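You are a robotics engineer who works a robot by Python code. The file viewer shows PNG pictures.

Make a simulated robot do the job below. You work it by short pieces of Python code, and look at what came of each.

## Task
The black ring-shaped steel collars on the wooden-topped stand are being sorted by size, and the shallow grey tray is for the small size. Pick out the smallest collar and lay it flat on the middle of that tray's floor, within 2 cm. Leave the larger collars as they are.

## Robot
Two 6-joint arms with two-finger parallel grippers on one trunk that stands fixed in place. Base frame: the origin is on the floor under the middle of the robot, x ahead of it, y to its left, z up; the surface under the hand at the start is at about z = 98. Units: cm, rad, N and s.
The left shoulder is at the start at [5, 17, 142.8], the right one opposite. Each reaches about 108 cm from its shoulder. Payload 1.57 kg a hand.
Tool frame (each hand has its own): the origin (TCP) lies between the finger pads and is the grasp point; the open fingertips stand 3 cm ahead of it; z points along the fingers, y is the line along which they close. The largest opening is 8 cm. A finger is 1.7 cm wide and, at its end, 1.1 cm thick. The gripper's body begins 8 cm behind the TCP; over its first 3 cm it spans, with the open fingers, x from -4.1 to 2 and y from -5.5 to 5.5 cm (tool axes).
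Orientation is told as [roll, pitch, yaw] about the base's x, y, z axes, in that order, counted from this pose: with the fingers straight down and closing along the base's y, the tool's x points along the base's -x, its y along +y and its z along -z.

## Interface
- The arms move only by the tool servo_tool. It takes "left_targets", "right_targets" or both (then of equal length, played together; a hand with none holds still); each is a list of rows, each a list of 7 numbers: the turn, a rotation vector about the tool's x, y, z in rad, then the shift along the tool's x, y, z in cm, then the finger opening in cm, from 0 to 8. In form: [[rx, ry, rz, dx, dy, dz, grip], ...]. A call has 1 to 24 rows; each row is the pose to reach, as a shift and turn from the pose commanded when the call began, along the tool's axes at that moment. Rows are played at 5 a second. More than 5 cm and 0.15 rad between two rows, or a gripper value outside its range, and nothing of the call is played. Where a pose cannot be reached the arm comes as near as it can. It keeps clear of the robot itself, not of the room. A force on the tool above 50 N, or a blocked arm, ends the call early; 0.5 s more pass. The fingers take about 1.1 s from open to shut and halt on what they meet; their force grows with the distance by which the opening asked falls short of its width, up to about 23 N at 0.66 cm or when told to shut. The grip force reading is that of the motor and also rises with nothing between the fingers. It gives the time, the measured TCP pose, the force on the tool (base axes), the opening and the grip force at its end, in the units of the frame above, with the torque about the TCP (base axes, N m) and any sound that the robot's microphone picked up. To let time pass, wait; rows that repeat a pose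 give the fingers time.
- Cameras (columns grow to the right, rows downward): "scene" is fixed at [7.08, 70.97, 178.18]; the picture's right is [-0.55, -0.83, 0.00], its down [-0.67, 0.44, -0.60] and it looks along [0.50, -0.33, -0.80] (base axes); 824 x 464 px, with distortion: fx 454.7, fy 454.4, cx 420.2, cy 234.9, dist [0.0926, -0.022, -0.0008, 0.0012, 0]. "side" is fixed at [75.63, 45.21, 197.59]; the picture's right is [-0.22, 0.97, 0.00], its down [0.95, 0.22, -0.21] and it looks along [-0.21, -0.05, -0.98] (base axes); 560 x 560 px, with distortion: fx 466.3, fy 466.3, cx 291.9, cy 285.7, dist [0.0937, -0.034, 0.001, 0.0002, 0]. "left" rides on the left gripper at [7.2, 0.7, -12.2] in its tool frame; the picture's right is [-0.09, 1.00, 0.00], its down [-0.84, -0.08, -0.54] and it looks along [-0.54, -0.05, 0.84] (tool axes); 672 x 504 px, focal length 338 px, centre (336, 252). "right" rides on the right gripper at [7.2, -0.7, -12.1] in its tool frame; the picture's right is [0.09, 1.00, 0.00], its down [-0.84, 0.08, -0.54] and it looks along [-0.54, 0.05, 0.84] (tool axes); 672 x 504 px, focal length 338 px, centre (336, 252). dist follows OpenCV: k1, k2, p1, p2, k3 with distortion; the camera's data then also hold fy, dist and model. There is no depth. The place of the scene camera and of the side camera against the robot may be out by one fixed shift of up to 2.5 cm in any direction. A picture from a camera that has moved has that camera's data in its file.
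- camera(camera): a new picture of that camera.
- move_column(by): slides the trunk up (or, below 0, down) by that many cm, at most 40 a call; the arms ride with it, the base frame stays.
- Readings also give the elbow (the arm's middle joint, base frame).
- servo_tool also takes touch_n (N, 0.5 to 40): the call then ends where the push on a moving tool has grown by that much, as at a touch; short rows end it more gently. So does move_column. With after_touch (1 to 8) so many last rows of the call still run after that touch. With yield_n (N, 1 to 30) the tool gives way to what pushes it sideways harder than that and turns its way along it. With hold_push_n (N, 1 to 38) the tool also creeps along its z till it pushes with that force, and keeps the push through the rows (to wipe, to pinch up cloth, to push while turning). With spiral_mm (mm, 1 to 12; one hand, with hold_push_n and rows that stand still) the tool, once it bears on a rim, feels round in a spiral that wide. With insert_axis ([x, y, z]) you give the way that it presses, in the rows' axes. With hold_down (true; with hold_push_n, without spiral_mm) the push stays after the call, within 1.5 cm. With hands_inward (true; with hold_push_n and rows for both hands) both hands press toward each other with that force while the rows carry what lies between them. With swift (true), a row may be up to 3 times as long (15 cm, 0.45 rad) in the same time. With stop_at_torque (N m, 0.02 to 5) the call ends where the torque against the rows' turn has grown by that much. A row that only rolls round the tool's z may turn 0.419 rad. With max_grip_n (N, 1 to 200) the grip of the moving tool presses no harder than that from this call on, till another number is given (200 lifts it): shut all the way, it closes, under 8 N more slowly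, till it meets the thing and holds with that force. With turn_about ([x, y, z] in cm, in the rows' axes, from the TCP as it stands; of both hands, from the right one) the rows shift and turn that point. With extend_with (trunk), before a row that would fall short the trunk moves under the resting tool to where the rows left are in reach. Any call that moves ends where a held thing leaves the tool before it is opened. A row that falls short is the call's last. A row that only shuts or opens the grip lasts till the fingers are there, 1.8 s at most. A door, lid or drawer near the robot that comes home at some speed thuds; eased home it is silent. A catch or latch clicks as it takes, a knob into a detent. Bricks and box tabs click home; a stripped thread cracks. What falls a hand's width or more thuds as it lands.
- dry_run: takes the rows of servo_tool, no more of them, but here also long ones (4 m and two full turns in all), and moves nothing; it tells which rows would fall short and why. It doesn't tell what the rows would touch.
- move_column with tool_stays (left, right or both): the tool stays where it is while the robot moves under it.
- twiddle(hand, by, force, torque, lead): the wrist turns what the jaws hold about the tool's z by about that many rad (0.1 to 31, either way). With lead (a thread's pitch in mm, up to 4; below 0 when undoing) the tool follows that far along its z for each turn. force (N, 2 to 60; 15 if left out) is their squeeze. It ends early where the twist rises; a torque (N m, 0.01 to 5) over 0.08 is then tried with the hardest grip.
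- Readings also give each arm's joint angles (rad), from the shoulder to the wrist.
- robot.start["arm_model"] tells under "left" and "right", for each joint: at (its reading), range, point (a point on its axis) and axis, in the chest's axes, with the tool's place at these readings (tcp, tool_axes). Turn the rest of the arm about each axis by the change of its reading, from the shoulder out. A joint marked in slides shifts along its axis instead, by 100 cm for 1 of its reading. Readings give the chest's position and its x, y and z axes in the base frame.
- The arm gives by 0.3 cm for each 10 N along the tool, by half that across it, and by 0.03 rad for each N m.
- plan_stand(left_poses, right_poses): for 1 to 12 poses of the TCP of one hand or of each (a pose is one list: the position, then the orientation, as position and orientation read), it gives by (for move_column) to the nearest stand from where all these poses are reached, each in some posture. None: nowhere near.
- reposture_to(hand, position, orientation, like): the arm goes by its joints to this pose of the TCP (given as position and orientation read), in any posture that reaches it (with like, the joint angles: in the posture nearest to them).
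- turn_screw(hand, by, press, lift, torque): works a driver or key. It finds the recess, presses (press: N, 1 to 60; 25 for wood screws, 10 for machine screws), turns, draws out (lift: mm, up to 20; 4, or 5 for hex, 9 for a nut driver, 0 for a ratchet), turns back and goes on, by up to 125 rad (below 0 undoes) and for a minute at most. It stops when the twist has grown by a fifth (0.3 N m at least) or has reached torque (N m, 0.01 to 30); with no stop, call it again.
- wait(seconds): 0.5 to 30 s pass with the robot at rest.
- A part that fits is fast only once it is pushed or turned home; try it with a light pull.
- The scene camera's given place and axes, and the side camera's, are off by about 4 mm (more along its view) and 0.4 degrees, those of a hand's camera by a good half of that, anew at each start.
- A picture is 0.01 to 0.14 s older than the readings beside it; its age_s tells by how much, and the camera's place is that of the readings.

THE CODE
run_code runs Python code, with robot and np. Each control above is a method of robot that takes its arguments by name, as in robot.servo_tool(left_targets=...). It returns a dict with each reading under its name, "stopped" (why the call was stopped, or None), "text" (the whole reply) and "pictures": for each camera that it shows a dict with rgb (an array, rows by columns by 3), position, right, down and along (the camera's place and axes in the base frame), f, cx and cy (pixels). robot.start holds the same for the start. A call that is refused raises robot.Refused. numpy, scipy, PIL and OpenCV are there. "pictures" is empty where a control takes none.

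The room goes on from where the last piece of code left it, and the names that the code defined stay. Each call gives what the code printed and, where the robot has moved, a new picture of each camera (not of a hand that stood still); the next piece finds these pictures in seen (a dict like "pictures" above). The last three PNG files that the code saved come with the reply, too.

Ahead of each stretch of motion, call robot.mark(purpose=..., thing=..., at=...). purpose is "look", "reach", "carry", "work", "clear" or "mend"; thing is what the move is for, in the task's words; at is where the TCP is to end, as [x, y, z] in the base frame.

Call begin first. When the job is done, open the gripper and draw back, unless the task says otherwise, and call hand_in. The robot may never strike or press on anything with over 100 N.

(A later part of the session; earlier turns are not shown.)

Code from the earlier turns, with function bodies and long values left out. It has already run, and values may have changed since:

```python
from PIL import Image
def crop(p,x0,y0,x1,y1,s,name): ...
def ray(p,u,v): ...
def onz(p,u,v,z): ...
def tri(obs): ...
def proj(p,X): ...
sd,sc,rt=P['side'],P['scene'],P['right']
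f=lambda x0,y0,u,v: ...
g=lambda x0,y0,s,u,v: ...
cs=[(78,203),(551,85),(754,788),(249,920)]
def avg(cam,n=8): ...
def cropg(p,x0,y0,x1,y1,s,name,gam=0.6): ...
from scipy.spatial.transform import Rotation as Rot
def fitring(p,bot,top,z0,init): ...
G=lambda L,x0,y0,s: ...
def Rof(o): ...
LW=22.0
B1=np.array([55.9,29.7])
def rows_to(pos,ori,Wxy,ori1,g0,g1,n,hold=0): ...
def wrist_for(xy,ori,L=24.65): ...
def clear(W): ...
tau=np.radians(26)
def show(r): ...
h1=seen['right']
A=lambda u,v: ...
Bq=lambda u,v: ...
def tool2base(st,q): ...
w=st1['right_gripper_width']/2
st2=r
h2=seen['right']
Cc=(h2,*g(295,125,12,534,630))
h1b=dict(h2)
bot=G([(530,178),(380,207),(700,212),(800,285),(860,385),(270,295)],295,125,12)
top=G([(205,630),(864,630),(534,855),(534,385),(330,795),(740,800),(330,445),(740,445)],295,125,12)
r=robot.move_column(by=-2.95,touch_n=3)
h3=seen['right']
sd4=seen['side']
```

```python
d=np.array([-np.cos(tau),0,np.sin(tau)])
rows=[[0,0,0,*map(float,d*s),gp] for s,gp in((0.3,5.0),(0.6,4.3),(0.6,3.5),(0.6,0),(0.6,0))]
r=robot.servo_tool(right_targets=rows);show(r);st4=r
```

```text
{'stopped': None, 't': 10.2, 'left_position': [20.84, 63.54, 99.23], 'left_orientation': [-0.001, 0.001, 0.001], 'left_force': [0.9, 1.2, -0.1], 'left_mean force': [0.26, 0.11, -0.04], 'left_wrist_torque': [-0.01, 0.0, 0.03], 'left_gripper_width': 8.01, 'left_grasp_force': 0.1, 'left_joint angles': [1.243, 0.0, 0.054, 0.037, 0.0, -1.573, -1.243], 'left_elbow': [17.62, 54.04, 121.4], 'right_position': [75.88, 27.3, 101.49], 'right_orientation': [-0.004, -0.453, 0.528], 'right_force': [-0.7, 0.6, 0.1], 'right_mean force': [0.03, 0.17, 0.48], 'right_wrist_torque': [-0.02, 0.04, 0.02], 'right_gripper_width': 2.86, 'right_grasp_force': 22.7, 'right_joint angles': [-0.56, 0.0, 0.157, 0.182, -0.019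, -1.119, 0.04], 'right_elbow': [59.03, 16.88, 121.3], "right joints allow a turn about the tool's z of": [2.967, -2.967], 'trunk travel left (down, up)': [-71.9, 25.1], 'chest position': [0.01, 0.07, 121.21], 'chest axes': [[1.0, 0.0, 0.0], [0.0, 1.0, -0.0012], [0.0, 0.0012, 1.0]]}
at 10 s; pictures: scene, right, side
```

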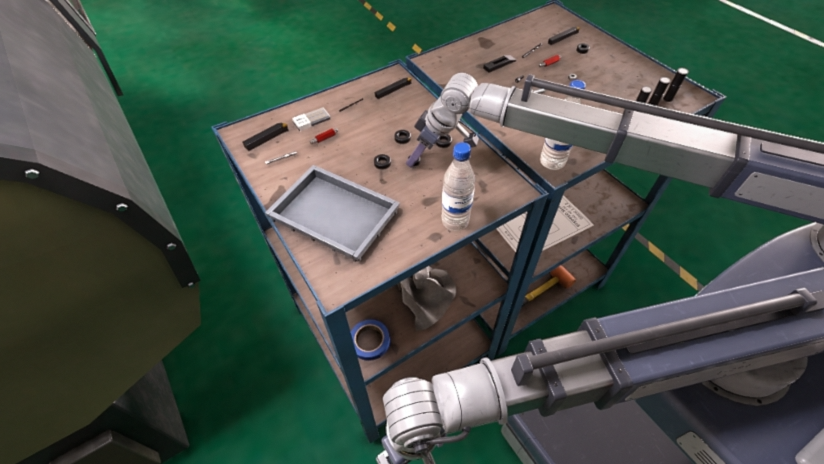

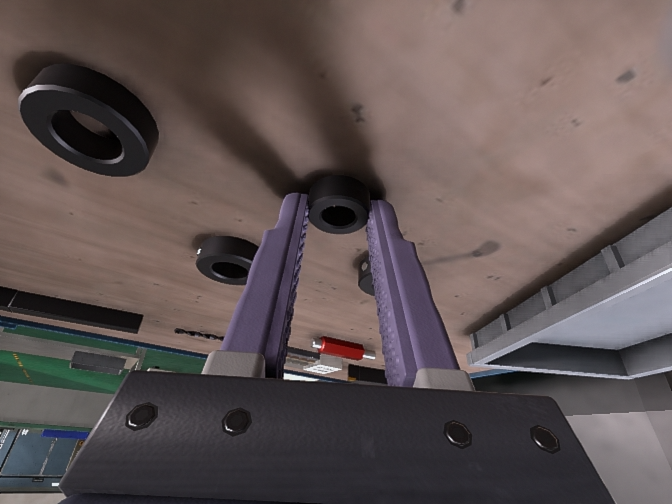

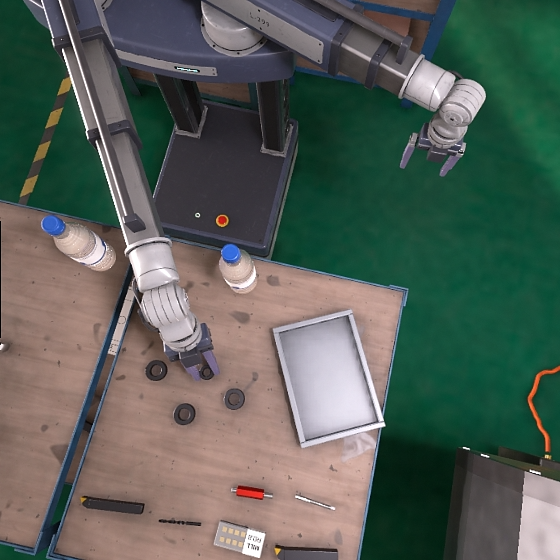

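```python
h4=seen['right']
print('cam far pt',onz(sd,25,157,135))
Ts=np.array([onz(sd,*g(260,295,6,*a),101.7) for a in cs]);print(Ts,Ts.mean(0))
TC=Ts.mean(0)[:2]+[0.25,0.35];print(TC)
robot.mark(purpose='carry',thing='smallest collar',at=[float(TC[0]-1.0),float(TC[1]-0.25),101.8])
r=robot.move_column(by=12);show(r);st5=r
```

```text
cam far pt [ 52.60423355   1.15642847 135.        ]
[[ 64.97444254  38.66749274 101.7       ]
 [ 57.31999764  53.68859038 101.7       ]
 [ 78.54446657  64.5653774  101.7       ]
 [ 86.22784069  49.44192219 101.7       ]] [ 71.76668686  51.59084568 101.7       ]
[72.01668686 51.94084568]
{'stopped': None, 't': 12.1, 'left_position': [20.81, 63.61, 111.26], 'left_orientation': [-0.001, 0.001, 0.001], 'left_force': [0.3, -0.9, 0.3], 'left_wrist_torque': [-0.03, 0.0, 0.0], 'left_gripper_width': 8.01, 'left_grasp_force': 0.0, 'left_joint angles': [1.243, 0.0, 0.054, 0.037, 0.0, -1.573, -1.243], 'left_elbow': [17.79, 54.0, 133.35], 'right_position': [75.82, 27.17, 113.5], 'right_orientation': [0.0, -0.46, 0.526], 'right_force': [0.5, -0.3, -0.5], 'right_wrist_torque': [0.02, 0.0, 0.0], 'right_gripper_width': 2.86, 'right_grasp_force': 23.2, 'right_joint angles': [-0.56, 0.0, 0.155, 0.18, -0.016, -1.112, 0.038], 'right_elbow': [58.61, 16.82, 133.12], 'trunk travel left (down, up)': [-83.9, 13.1], 'chest position': [0.1, 0.2, 133.34], 'chest axes': [[1.0, 0.0, -0.0001], [0.0, 1.0, -0.0013], [0.0001, 0.0013, 1.0]]}
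at 12 s; pictures: scene, right, left, side
```

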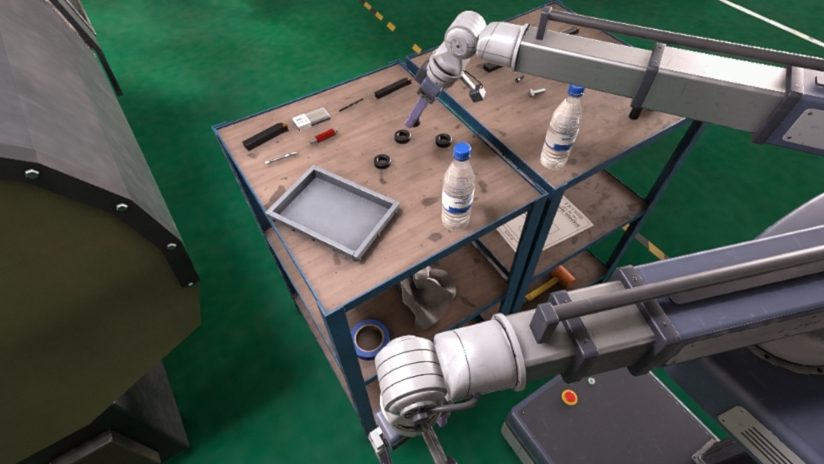

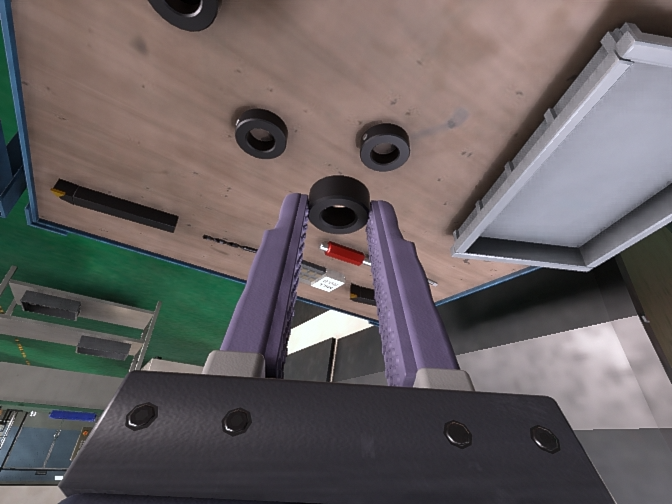

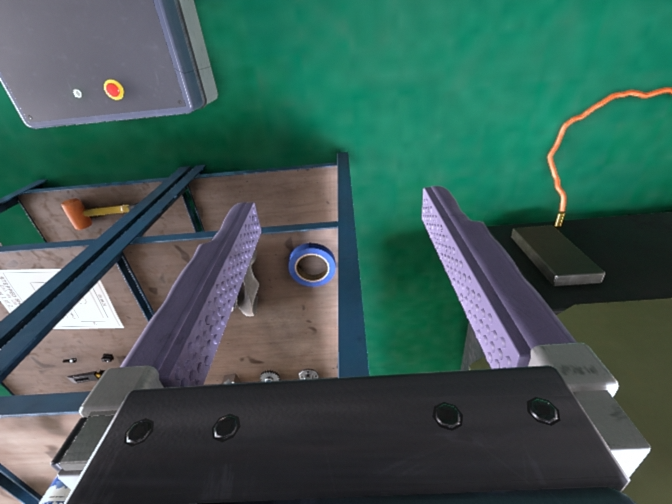

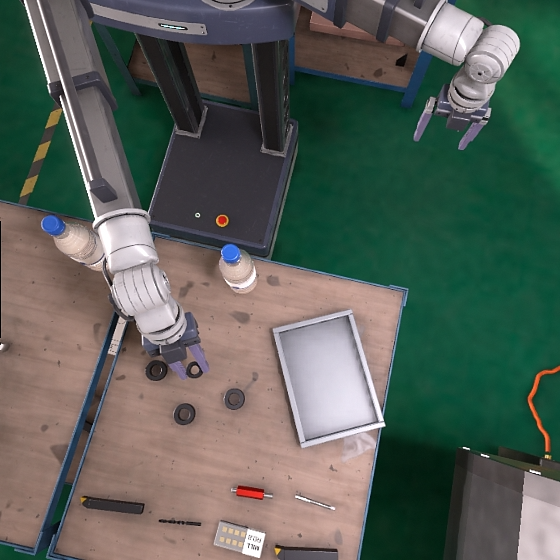

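```python
h5=seen['right']
print([onz(h5,*a,101.6).round(1) for a in ((452,255),(590,270))])
TC=np.array([71.9,51.75])
ot=np.array([0,-tau,np.radians(16)]);Wt=wrist_for(TC,ot,24.3);print(Wt,clear(Wt))
pos=np.array([75.84,27.23,113.48]);ori=np.array([0,-0.456,0.526]);Ra=Rof(ori);W0=pos-LW*Ra[:,2]
W1=np.array([*Wt,W0[2]]);Wc=np.array([68.5,38,W0[2]])
rows=[];n=15
for i in range(1,n+1):
    t=i/n;s=t*t*(3-2*t)
    W=(1-s)**2*W0+2*s*(1-s)*Wc+s*s*W1;R=Rof(ori*(1-s)+ot*s);p=W+LW*R[:,2]
    rows.append([float(x) for x in(*Rot.from_matrix(Ra.T@R).as_rotvec(),*(Ra.T@(p-pos)),0)])
    cam=p+R@[10.3,-0.7,-13.7];print(i,round(np.linalg.norm(cam[:2]-B1),1),cam[2].round(1),end='; ')
a=robot.dry_run(right_targets=rows)['text'];print(a)
if a=='every row is in reach':
    r=robot.servo_tool(right_targets=rows);show(r);st6=r
```

```text
[array([ 85.6,  49. , 101.6]), array([ 78. ,  63.9, 101.6])]
[61.66023777 48.81379543] (np.float64(86.8), [(68.6, -8.1), (46.7, -29.1)])
1 12.5 121.2; 2 11.6 121.2; 3 10.3 121.2; 4 8.8 121.2; 5 7.4 121.2; 6 6.5 121.2; 7 6.7 121.3; 8 7.8 121.3; 9 9.4 121.3; 10 11.3 121.3; 11 13.0 121.3; 12 14.6 121.3; 13 15.8 121.3; 14 16.6 121.3; 15 16.9 121.3; every row is in reach
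{'stopped': None, 't': 15.8, 'left_position': [20.8, 63.59, 111.25], 'left_orientation': [-0.001, 0.001, 0.001], 'left_force': [-0.7, 0.1, -0.6], 'left_wrist_torque': [0.0, -0.01, -0.01], 'left_gripper_width': 8.01, 'left_grasp_force': 0.1, 'left_joint angles': [1.243, 0.0, 0.054, 0.037, 0.0, -1.571, -1.243], 'left_elbow': [17.73, 53.91, 133.5], 'right_position': [71.01, 51.34, 113.48], 'right_orientation': [0.0, -0.453, 0.275], 'right_force': [-0.3, 0.6, -1.1], 'right_wrist_torque': [0.05, -0.03, -0.01], 'right_gripper_width': 2.86, 'right_grasp_force': 22.8, 'right_joint angles': [-0.857, 0.0, 0.229, 0.237, -0.26, -1.194, 0.632], 'right_elbow': [55.39, 40.83, 133.4], "right joints allow a turn about the tool's z of": [2.269, -3.491], 'trunk travel left (down, up)': [-83.9, 13.1], 'chest position': [0.09, 0.24, 133.35], 'chest axes': [[1.0, 0.0, -0.0001], [0.0, 1.0, -0.0016], [0.0001, 0.0016, 1.0]]}
at 16 s; pictures: scene, right, side
```

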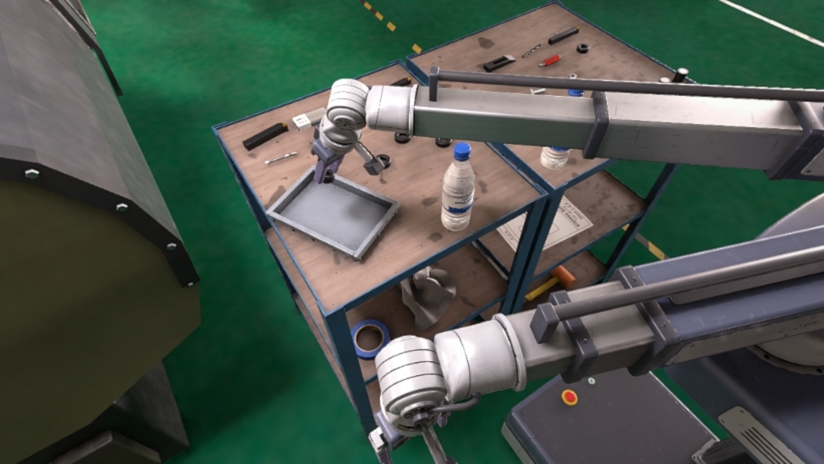

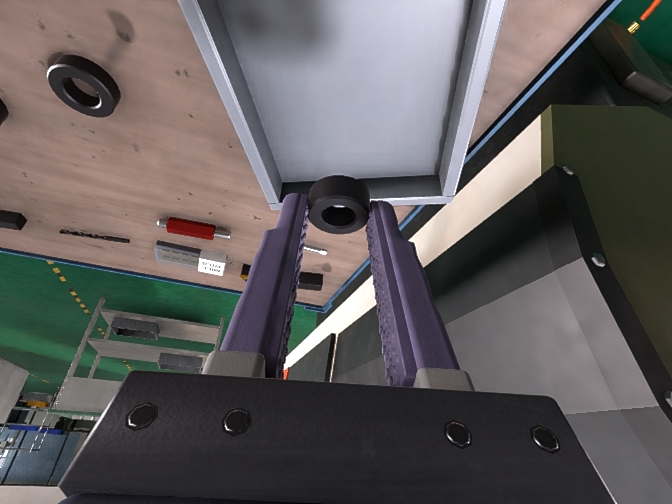

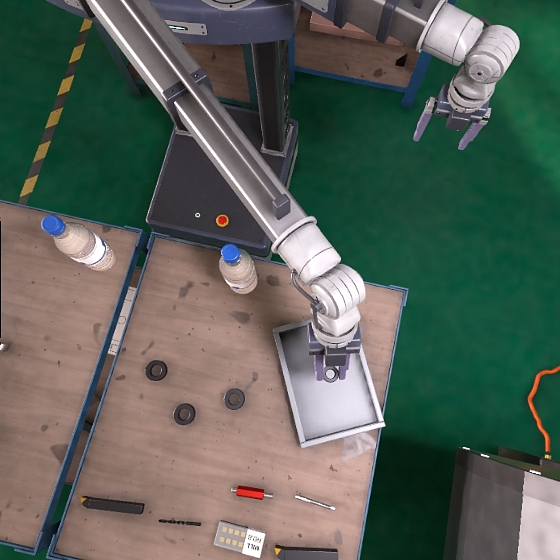

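```python
h6=seen['right'];sd6=seen['side']
crop(h6,250,140,480,230,6,'a.png')
crop(h1,425,140,600,230,7,'b.png')
crop(sd6,260,295,400,460,6,'c.png')
```

```text
at 16 s; pictures: a.png, b.png, c.png
```

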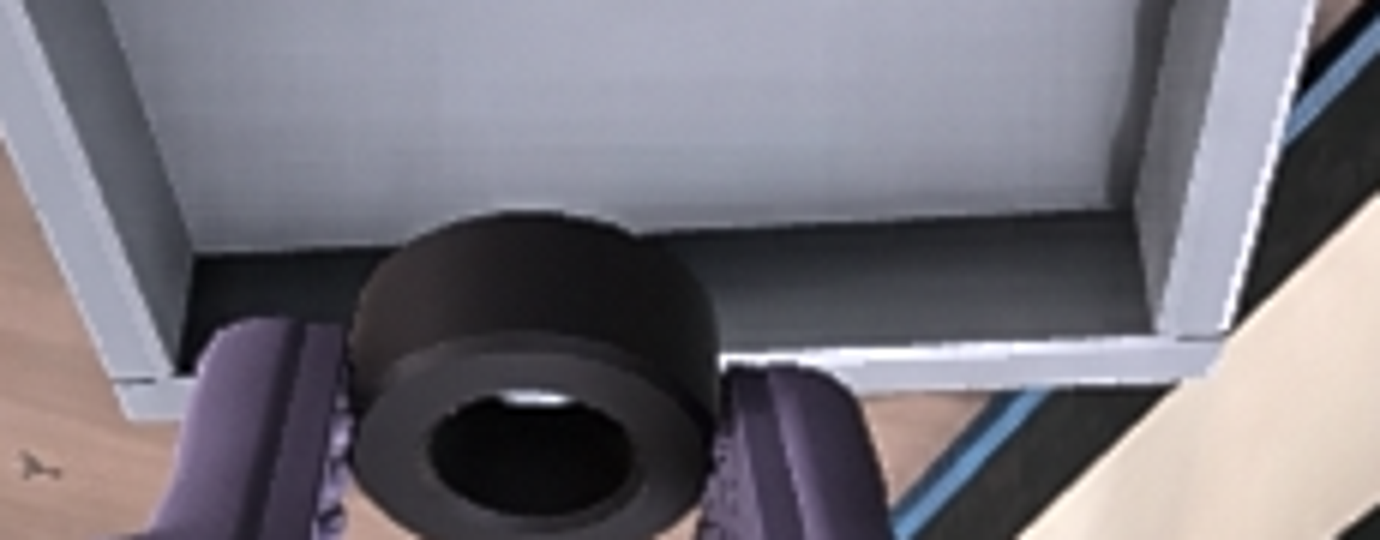

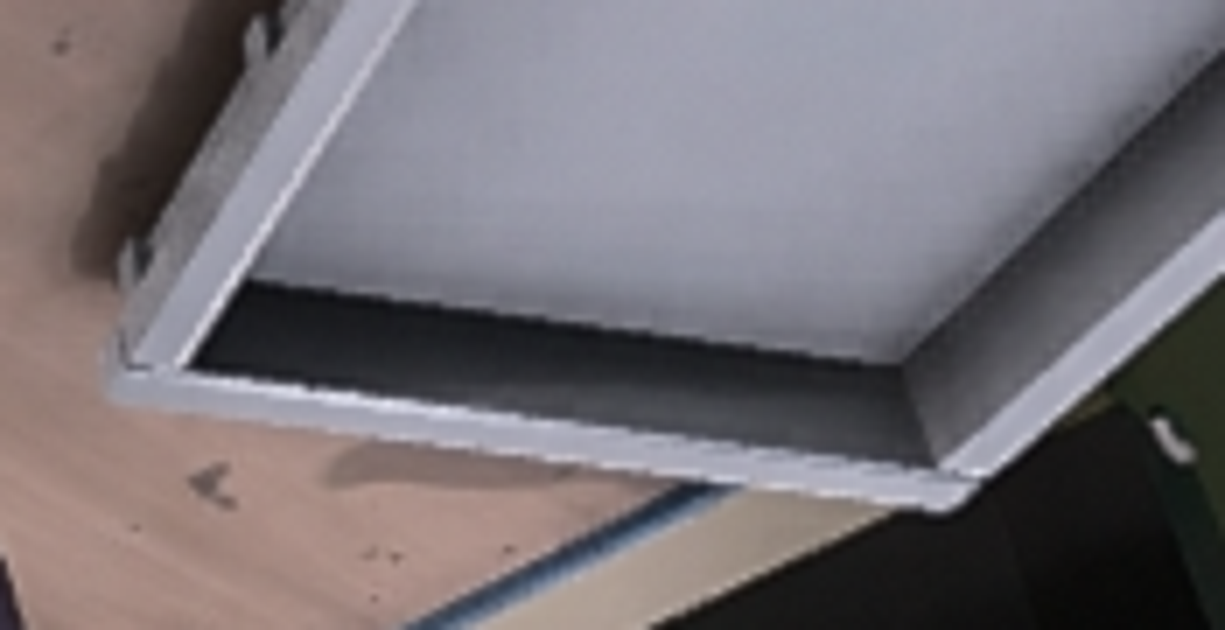

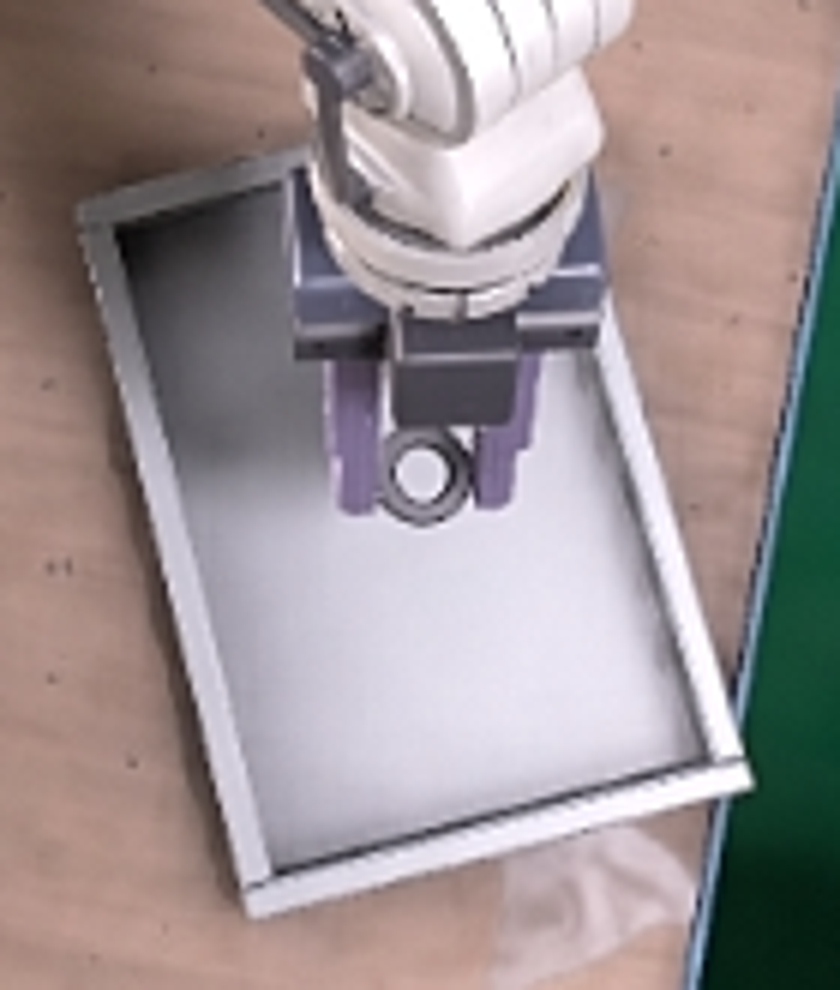

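```python
U=lambda u,v:(h6,*g(250,140,6,u,v));V=lambda u,v:(h1,*g(425,140,7,u,v))
print('floor',tri([U(1132,207),V(902,367)]))
print('rim',tri([U(1153,335),V(938,467)]),tri([U(176,374),V(188,367)]))
print('speck',tri([U(35,467),V(208,485)]))
print('collar',onz(sd6,*g(260,295,6,424,475),111.5),Ts.mean(0))
print('cam low',tool2base(st6,[[9,-0.7,-10.5],[10.3,-0.7,-13.7]]))
```

```text
floor (array([77.92, 63.3 , 98.83]), [0.09, 0.09])
rim (array([ 77.98,  63.37, 101.24]), [0.07, 0.07]) (array([ 84.75,  50.4 , 101.07]), [0.06, 0.06])
speck (array([ 83.51,  48.71, 104.82]), [0.53, 0.53])
collar [ 71.70629438  51.40663268 111.5       ] [ 71.76668686  51.59084568 101.7       ]
cam low [[ 58.98909662  47.2209895  118.98196641]
 [ 56.51623426  46.52327481 121.29024412]]
at 16 s; pictures: none, as the robot has not moved
```

```python
r=robot.move_column(by=-10.3);show(r)
if r['stopped'] is None:
    r=robot.move_column(by=-1.5,touch_n=2.5);show(r);st7=r
```

```text
{'stopped': None, 't': 17.5, 'left_position': [20.75, 63.69, 100.86], 'left_orientation': [-0.001, 0.001, 0.001], 'left_force': [0.7, 0.2, 0.2], 'left_wrist_torque': [-0.01, 0.03, -0.01], 'left_gripper_width': 8.01, 'left_grasp_force': 0.0, 'left_joint angles': [1.243, 0.0, 0.054, 0.037, 0.0, -1.571, -1.243], 'left_elbow': [17.68, 53.99, 123.19], 'right_position': [70.81, 51.36, 103.08], 'right_orientation': [0.0, -0.453, 0.275], 'right_force': [-0.5, 0.1, -0.2], 'right_wrist_torque': [0.02, 0.02, 0.0], 'right_gripper_width': 2.86, 'right_grasp_force': 23.1, 'right_joint angles': [-0.859, 0.0, 0.23, 0.236, -0.26, -1.194, 0.632], 'right_elbow': [54.93, 41.25, 122.95], 'trunk travel left (down, up)': [-73.6, 23.4], 'chest position': [-0.02, 0.24, 122.97], 'chest axes': [[1.0, 0.0, 0.0], [0.0, 1.0, -0.0015], [0.0, 0.0015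, 1.0]]}
{'stopped': 'the force on the tool changed by as much as was asked; the commanded pose is now the measured one', 't': 19.2, 'left_position': [20.99, 63.68, 99.65], 'left_orientation': [-0.001, 0.001, 0.001], 'left_force': [-0.7, 0.0, 0.6], 'left_wrist_torque': [0.02, 0.0, 0.0], 'left_gripper_width': 8.01, 'left_grasp_force': 0.1, 'left_joint angles': [1.243, 0.0, 0.054, 0.037, 0.0, -1.571, -1.243], 'left_elbow': [17.65, 54.07, 122.03], 'right_position': [71.08, 51.36, 101.87], 'right_orientation': [-0.001, -0.453, 0.277], 'right_force': [-0.1, 0.2, 0.1], 'right_wrist_torque': [0.0, 0.0, 0.04], 'right_gripper_width': 2.86, 'right_grasp_force': 22.6, 'right_joint angles': [-0.857, 0.0, 0.23, 0.236, -0.26, -1.194, 0.63], 'right_elbow': [55.39, 40.92, 121.86], 'trunk travel left (down, up)': [-72.3, 24.7], 'chest position': [0.07, 0.14, 121.69], 'chest axes': [[1.0, 0.0, -0.0001], [0.0, 1.0, -0.0016], [0.0001, 0.0016, 1.0]]}
at 19 s; pictures: scene, right, left, side
```

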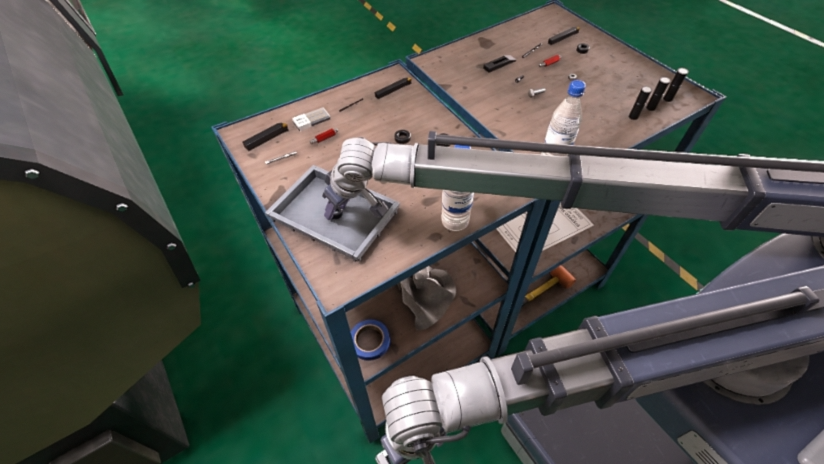

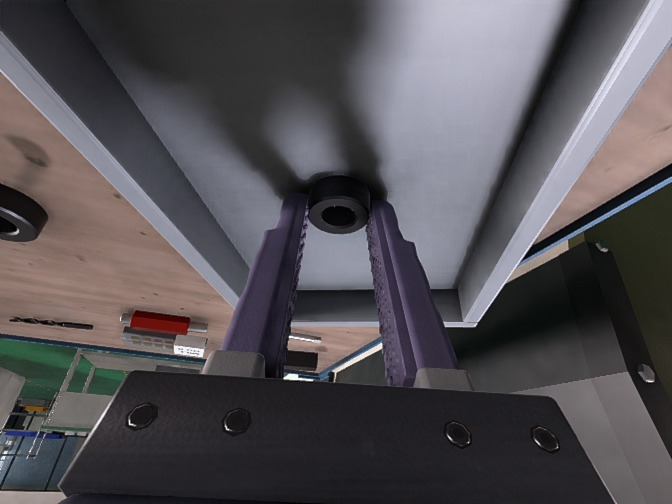

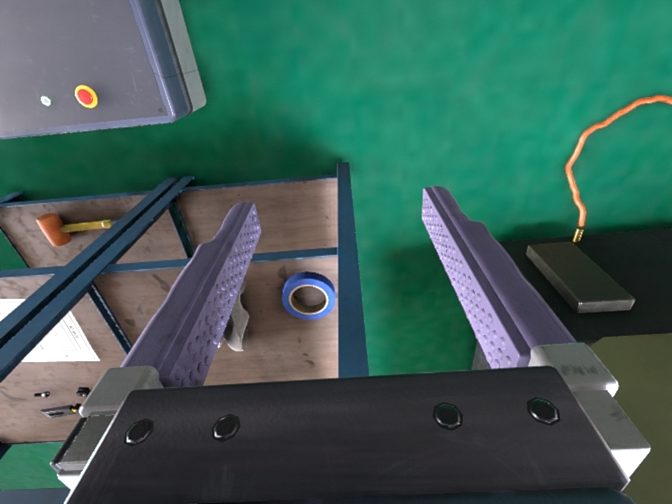

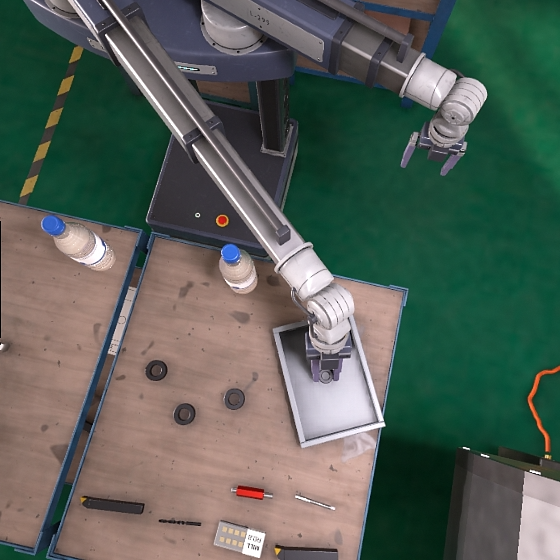

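```python
robot.mark(purpose='clear',thing='smallest collar',at=[71.0,51.4,118.9])
r=robot.servo_tool(right_targets=[[0,0,0,0,0,0,6.0]]);show(r)
if r['right_gripper_width']>5:
    r=robot.move_column(by=17);show(r)
```

```text
{'stopped': None, 't': 20.1, 'left_position': [20.97, 63.68, 99.61], 'left_orientation': [-0.001, 0.001, 0.001], 'left_force': [1.0, 0.8, -0.4], 'left_mean force': [-0.33, -0.03, -0.33], 'left_wrist_torque': [-0.01, 0.02, 0.02], 'left_gripper_width': 8.01, 'left_grasp_force': 0.1, 'left_joint angles': [1.243, 0.0, 0.054, 0.037, 0.0, -1.571, -1.243], 'left_elbow': [17.65, 54.07, 122.03], 'right_position': [71.02, 51.27, 101.88], 'right_orientation': [0.001, -0.451, 0.276], 'right_force': [-0.1, 0.3, 0.7], 'right_mean force': [-0.12, 0.09, 0.35], 'right_wrist_torque': [-0.01, -0.04, -0.01], 'right_gripper_width': 6.03, 'right_grasp_force': 0.1, 'right_joint angles': [-0.857, 0.0, 0.23, 0.236, -0.26, -1.196, 0.63], 'right_elbow': [55.26, 40.99, 121.74], "right joints allow a turn about the tool's z of": [2.269, -3.491], 'trunk travel left (down, up)': [-72.3, 24.7], 'chest position': [0.06, 0.13, 121.64], 'chest axes': [[1.0, 0.0, 0.0], [0.0, 1.0, -0.0016], [0.0, 0.0016, 1.0]]}
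{'stopped': None, 't': 22.4, 'left_position': [20.81, 63.55, 116.7], 'left_orientation': [-0.001, 0.001, 0.001], 'left_force': [-0.1, 0.1, 0.0], 'left_wrist_torque': [0.02, 0.0, 0.0], 'left_gripper_width': 8.01, 'left_grasp_force': 0.2, 'left_joint angles': [1.243, 0.0, 0.054, 0.037, 0.0, -1.571, -1.243], 'left_elbow': [17.63, 53.84, 138.78], 'right_position': [71.09, 51.16, 118.93], 'right_orientation': [0.001, -0.451, 0.276], 'right_force': [-0.2, 0.2, 0.4], 'right_wrist_torque': [0.0, 0.06, 0.02], 'right_gripper_width': 6.03, 'right_grasp_force': 0.0, 'right_joint angles': [-0.857, 0.0, 0.23, 0.236, -0.26, -1.196, 0.63], 'right_elbow': [55.17, 40.99, 138.89], 'trunk travel left (down, up)': [-89.3, 7.7], 'chest position': [-0.01, 0.18, 138.7], 'chest axes': [[1.0, 0.0, 0.0], [0.0, 1.0, -0.0014], [0.0, 0.0014, 1.0]]}
at 22 s; pictures: scene, right, left, side
```

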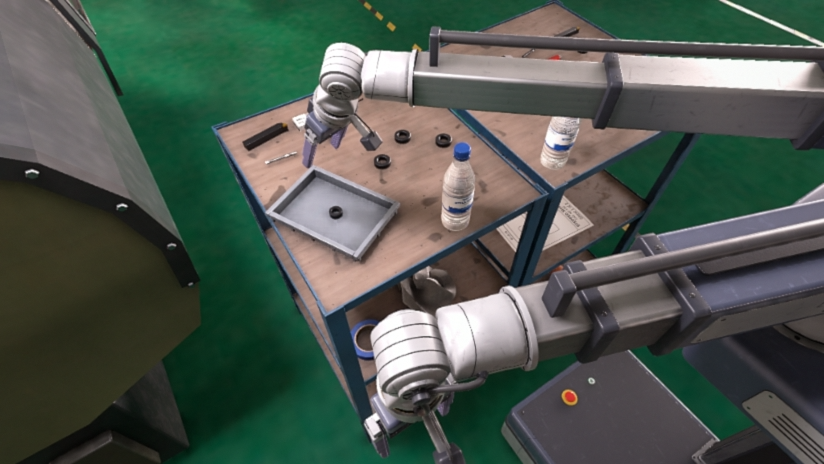

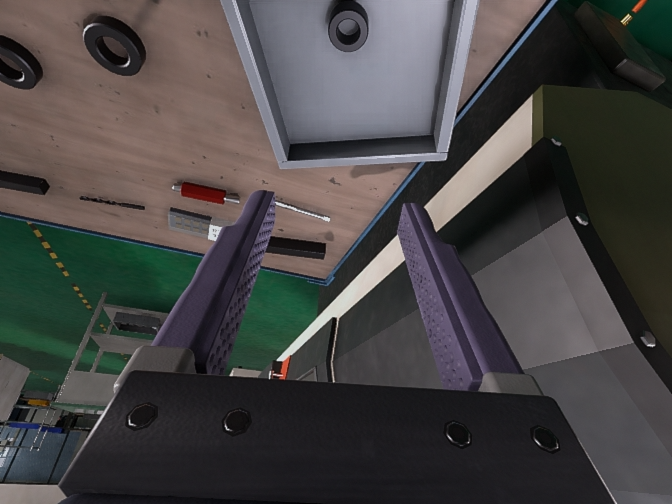

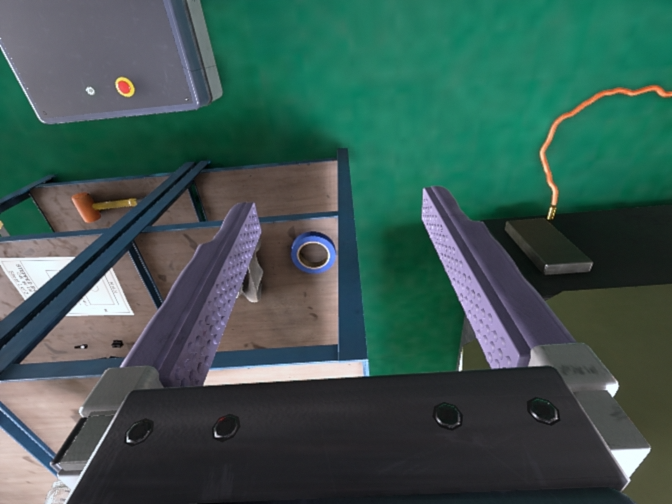

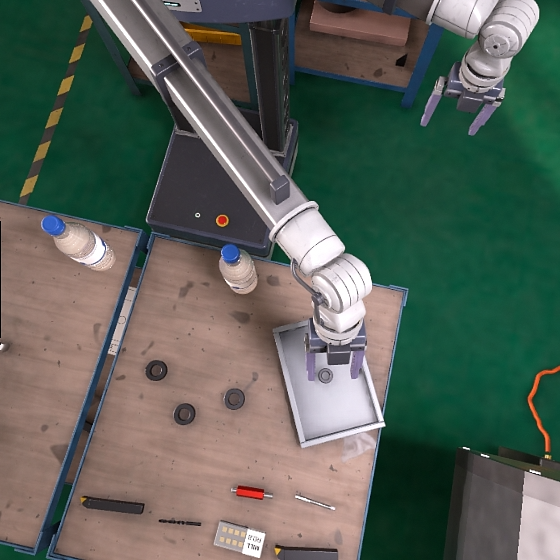

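```python
se=seen['side'];gr=se['rgb'].astype(float).mean(2)[366:387,316:335]
m=gr<150;vv,uu=np.nonzero(m);u=(uu.min()+uu.max())/2+316;v=(vv.min()+vv.max())/2+366
X=onz(se,u,v,99.7);print(u,v,X,np.linalg.norm(X[:2]-Ts.mean(0)[:2]))
def pair(p,q,x0,y0,x1,y1,s,name):
    a=np.hstack([p['rgb'][y0:y1,x0:x1],q['rgb'][y0:y1,x0:x1]]).astype(np.uint8)
    Image.fromarray(a).resize((a.shape[1]*s,a.shape[0]*s),Image.BICUBIC).save(name)
pair(sc,seen['scene'],420,130,500,245,8,'a.png')
pair(sd,se,130,230,400,460,3,'b.png')
pair(sd,se,205,235,275,305,10,'c.png')
```

```text
324.0 375.5 [71.81411397 51.09831819 99.7       ] 0.4948056769163798
at 22 s; pictures: a.png, b.png, c.png
```

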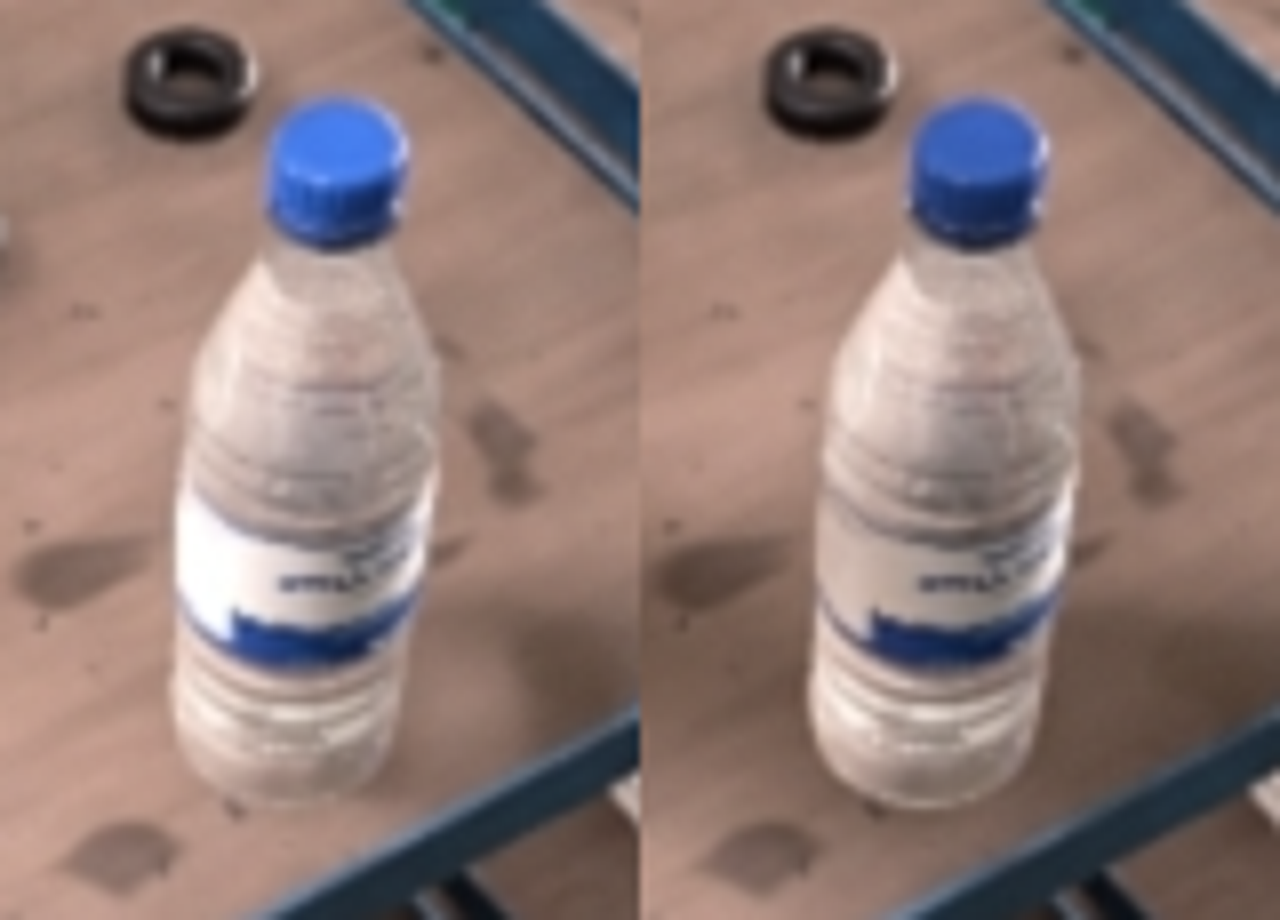

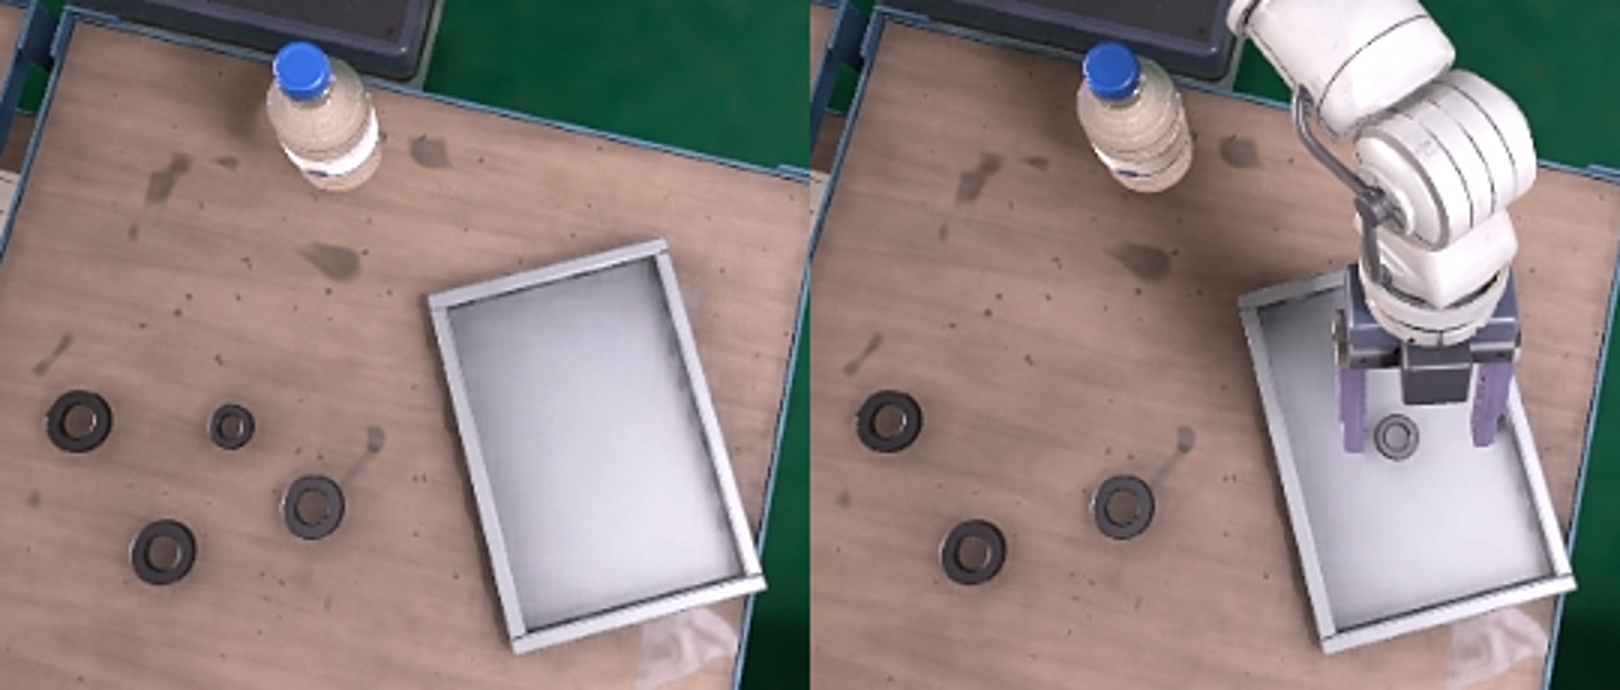

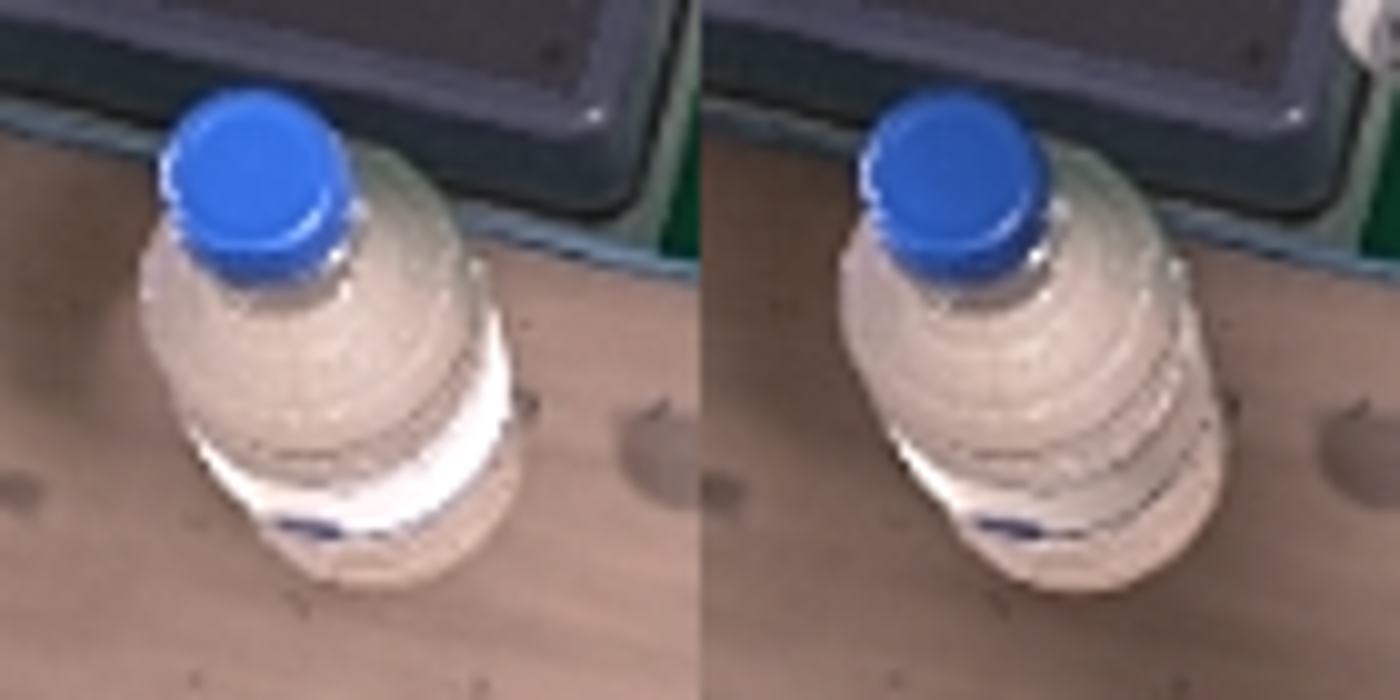

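Request:
hand_in()

```text
Handed in.
```

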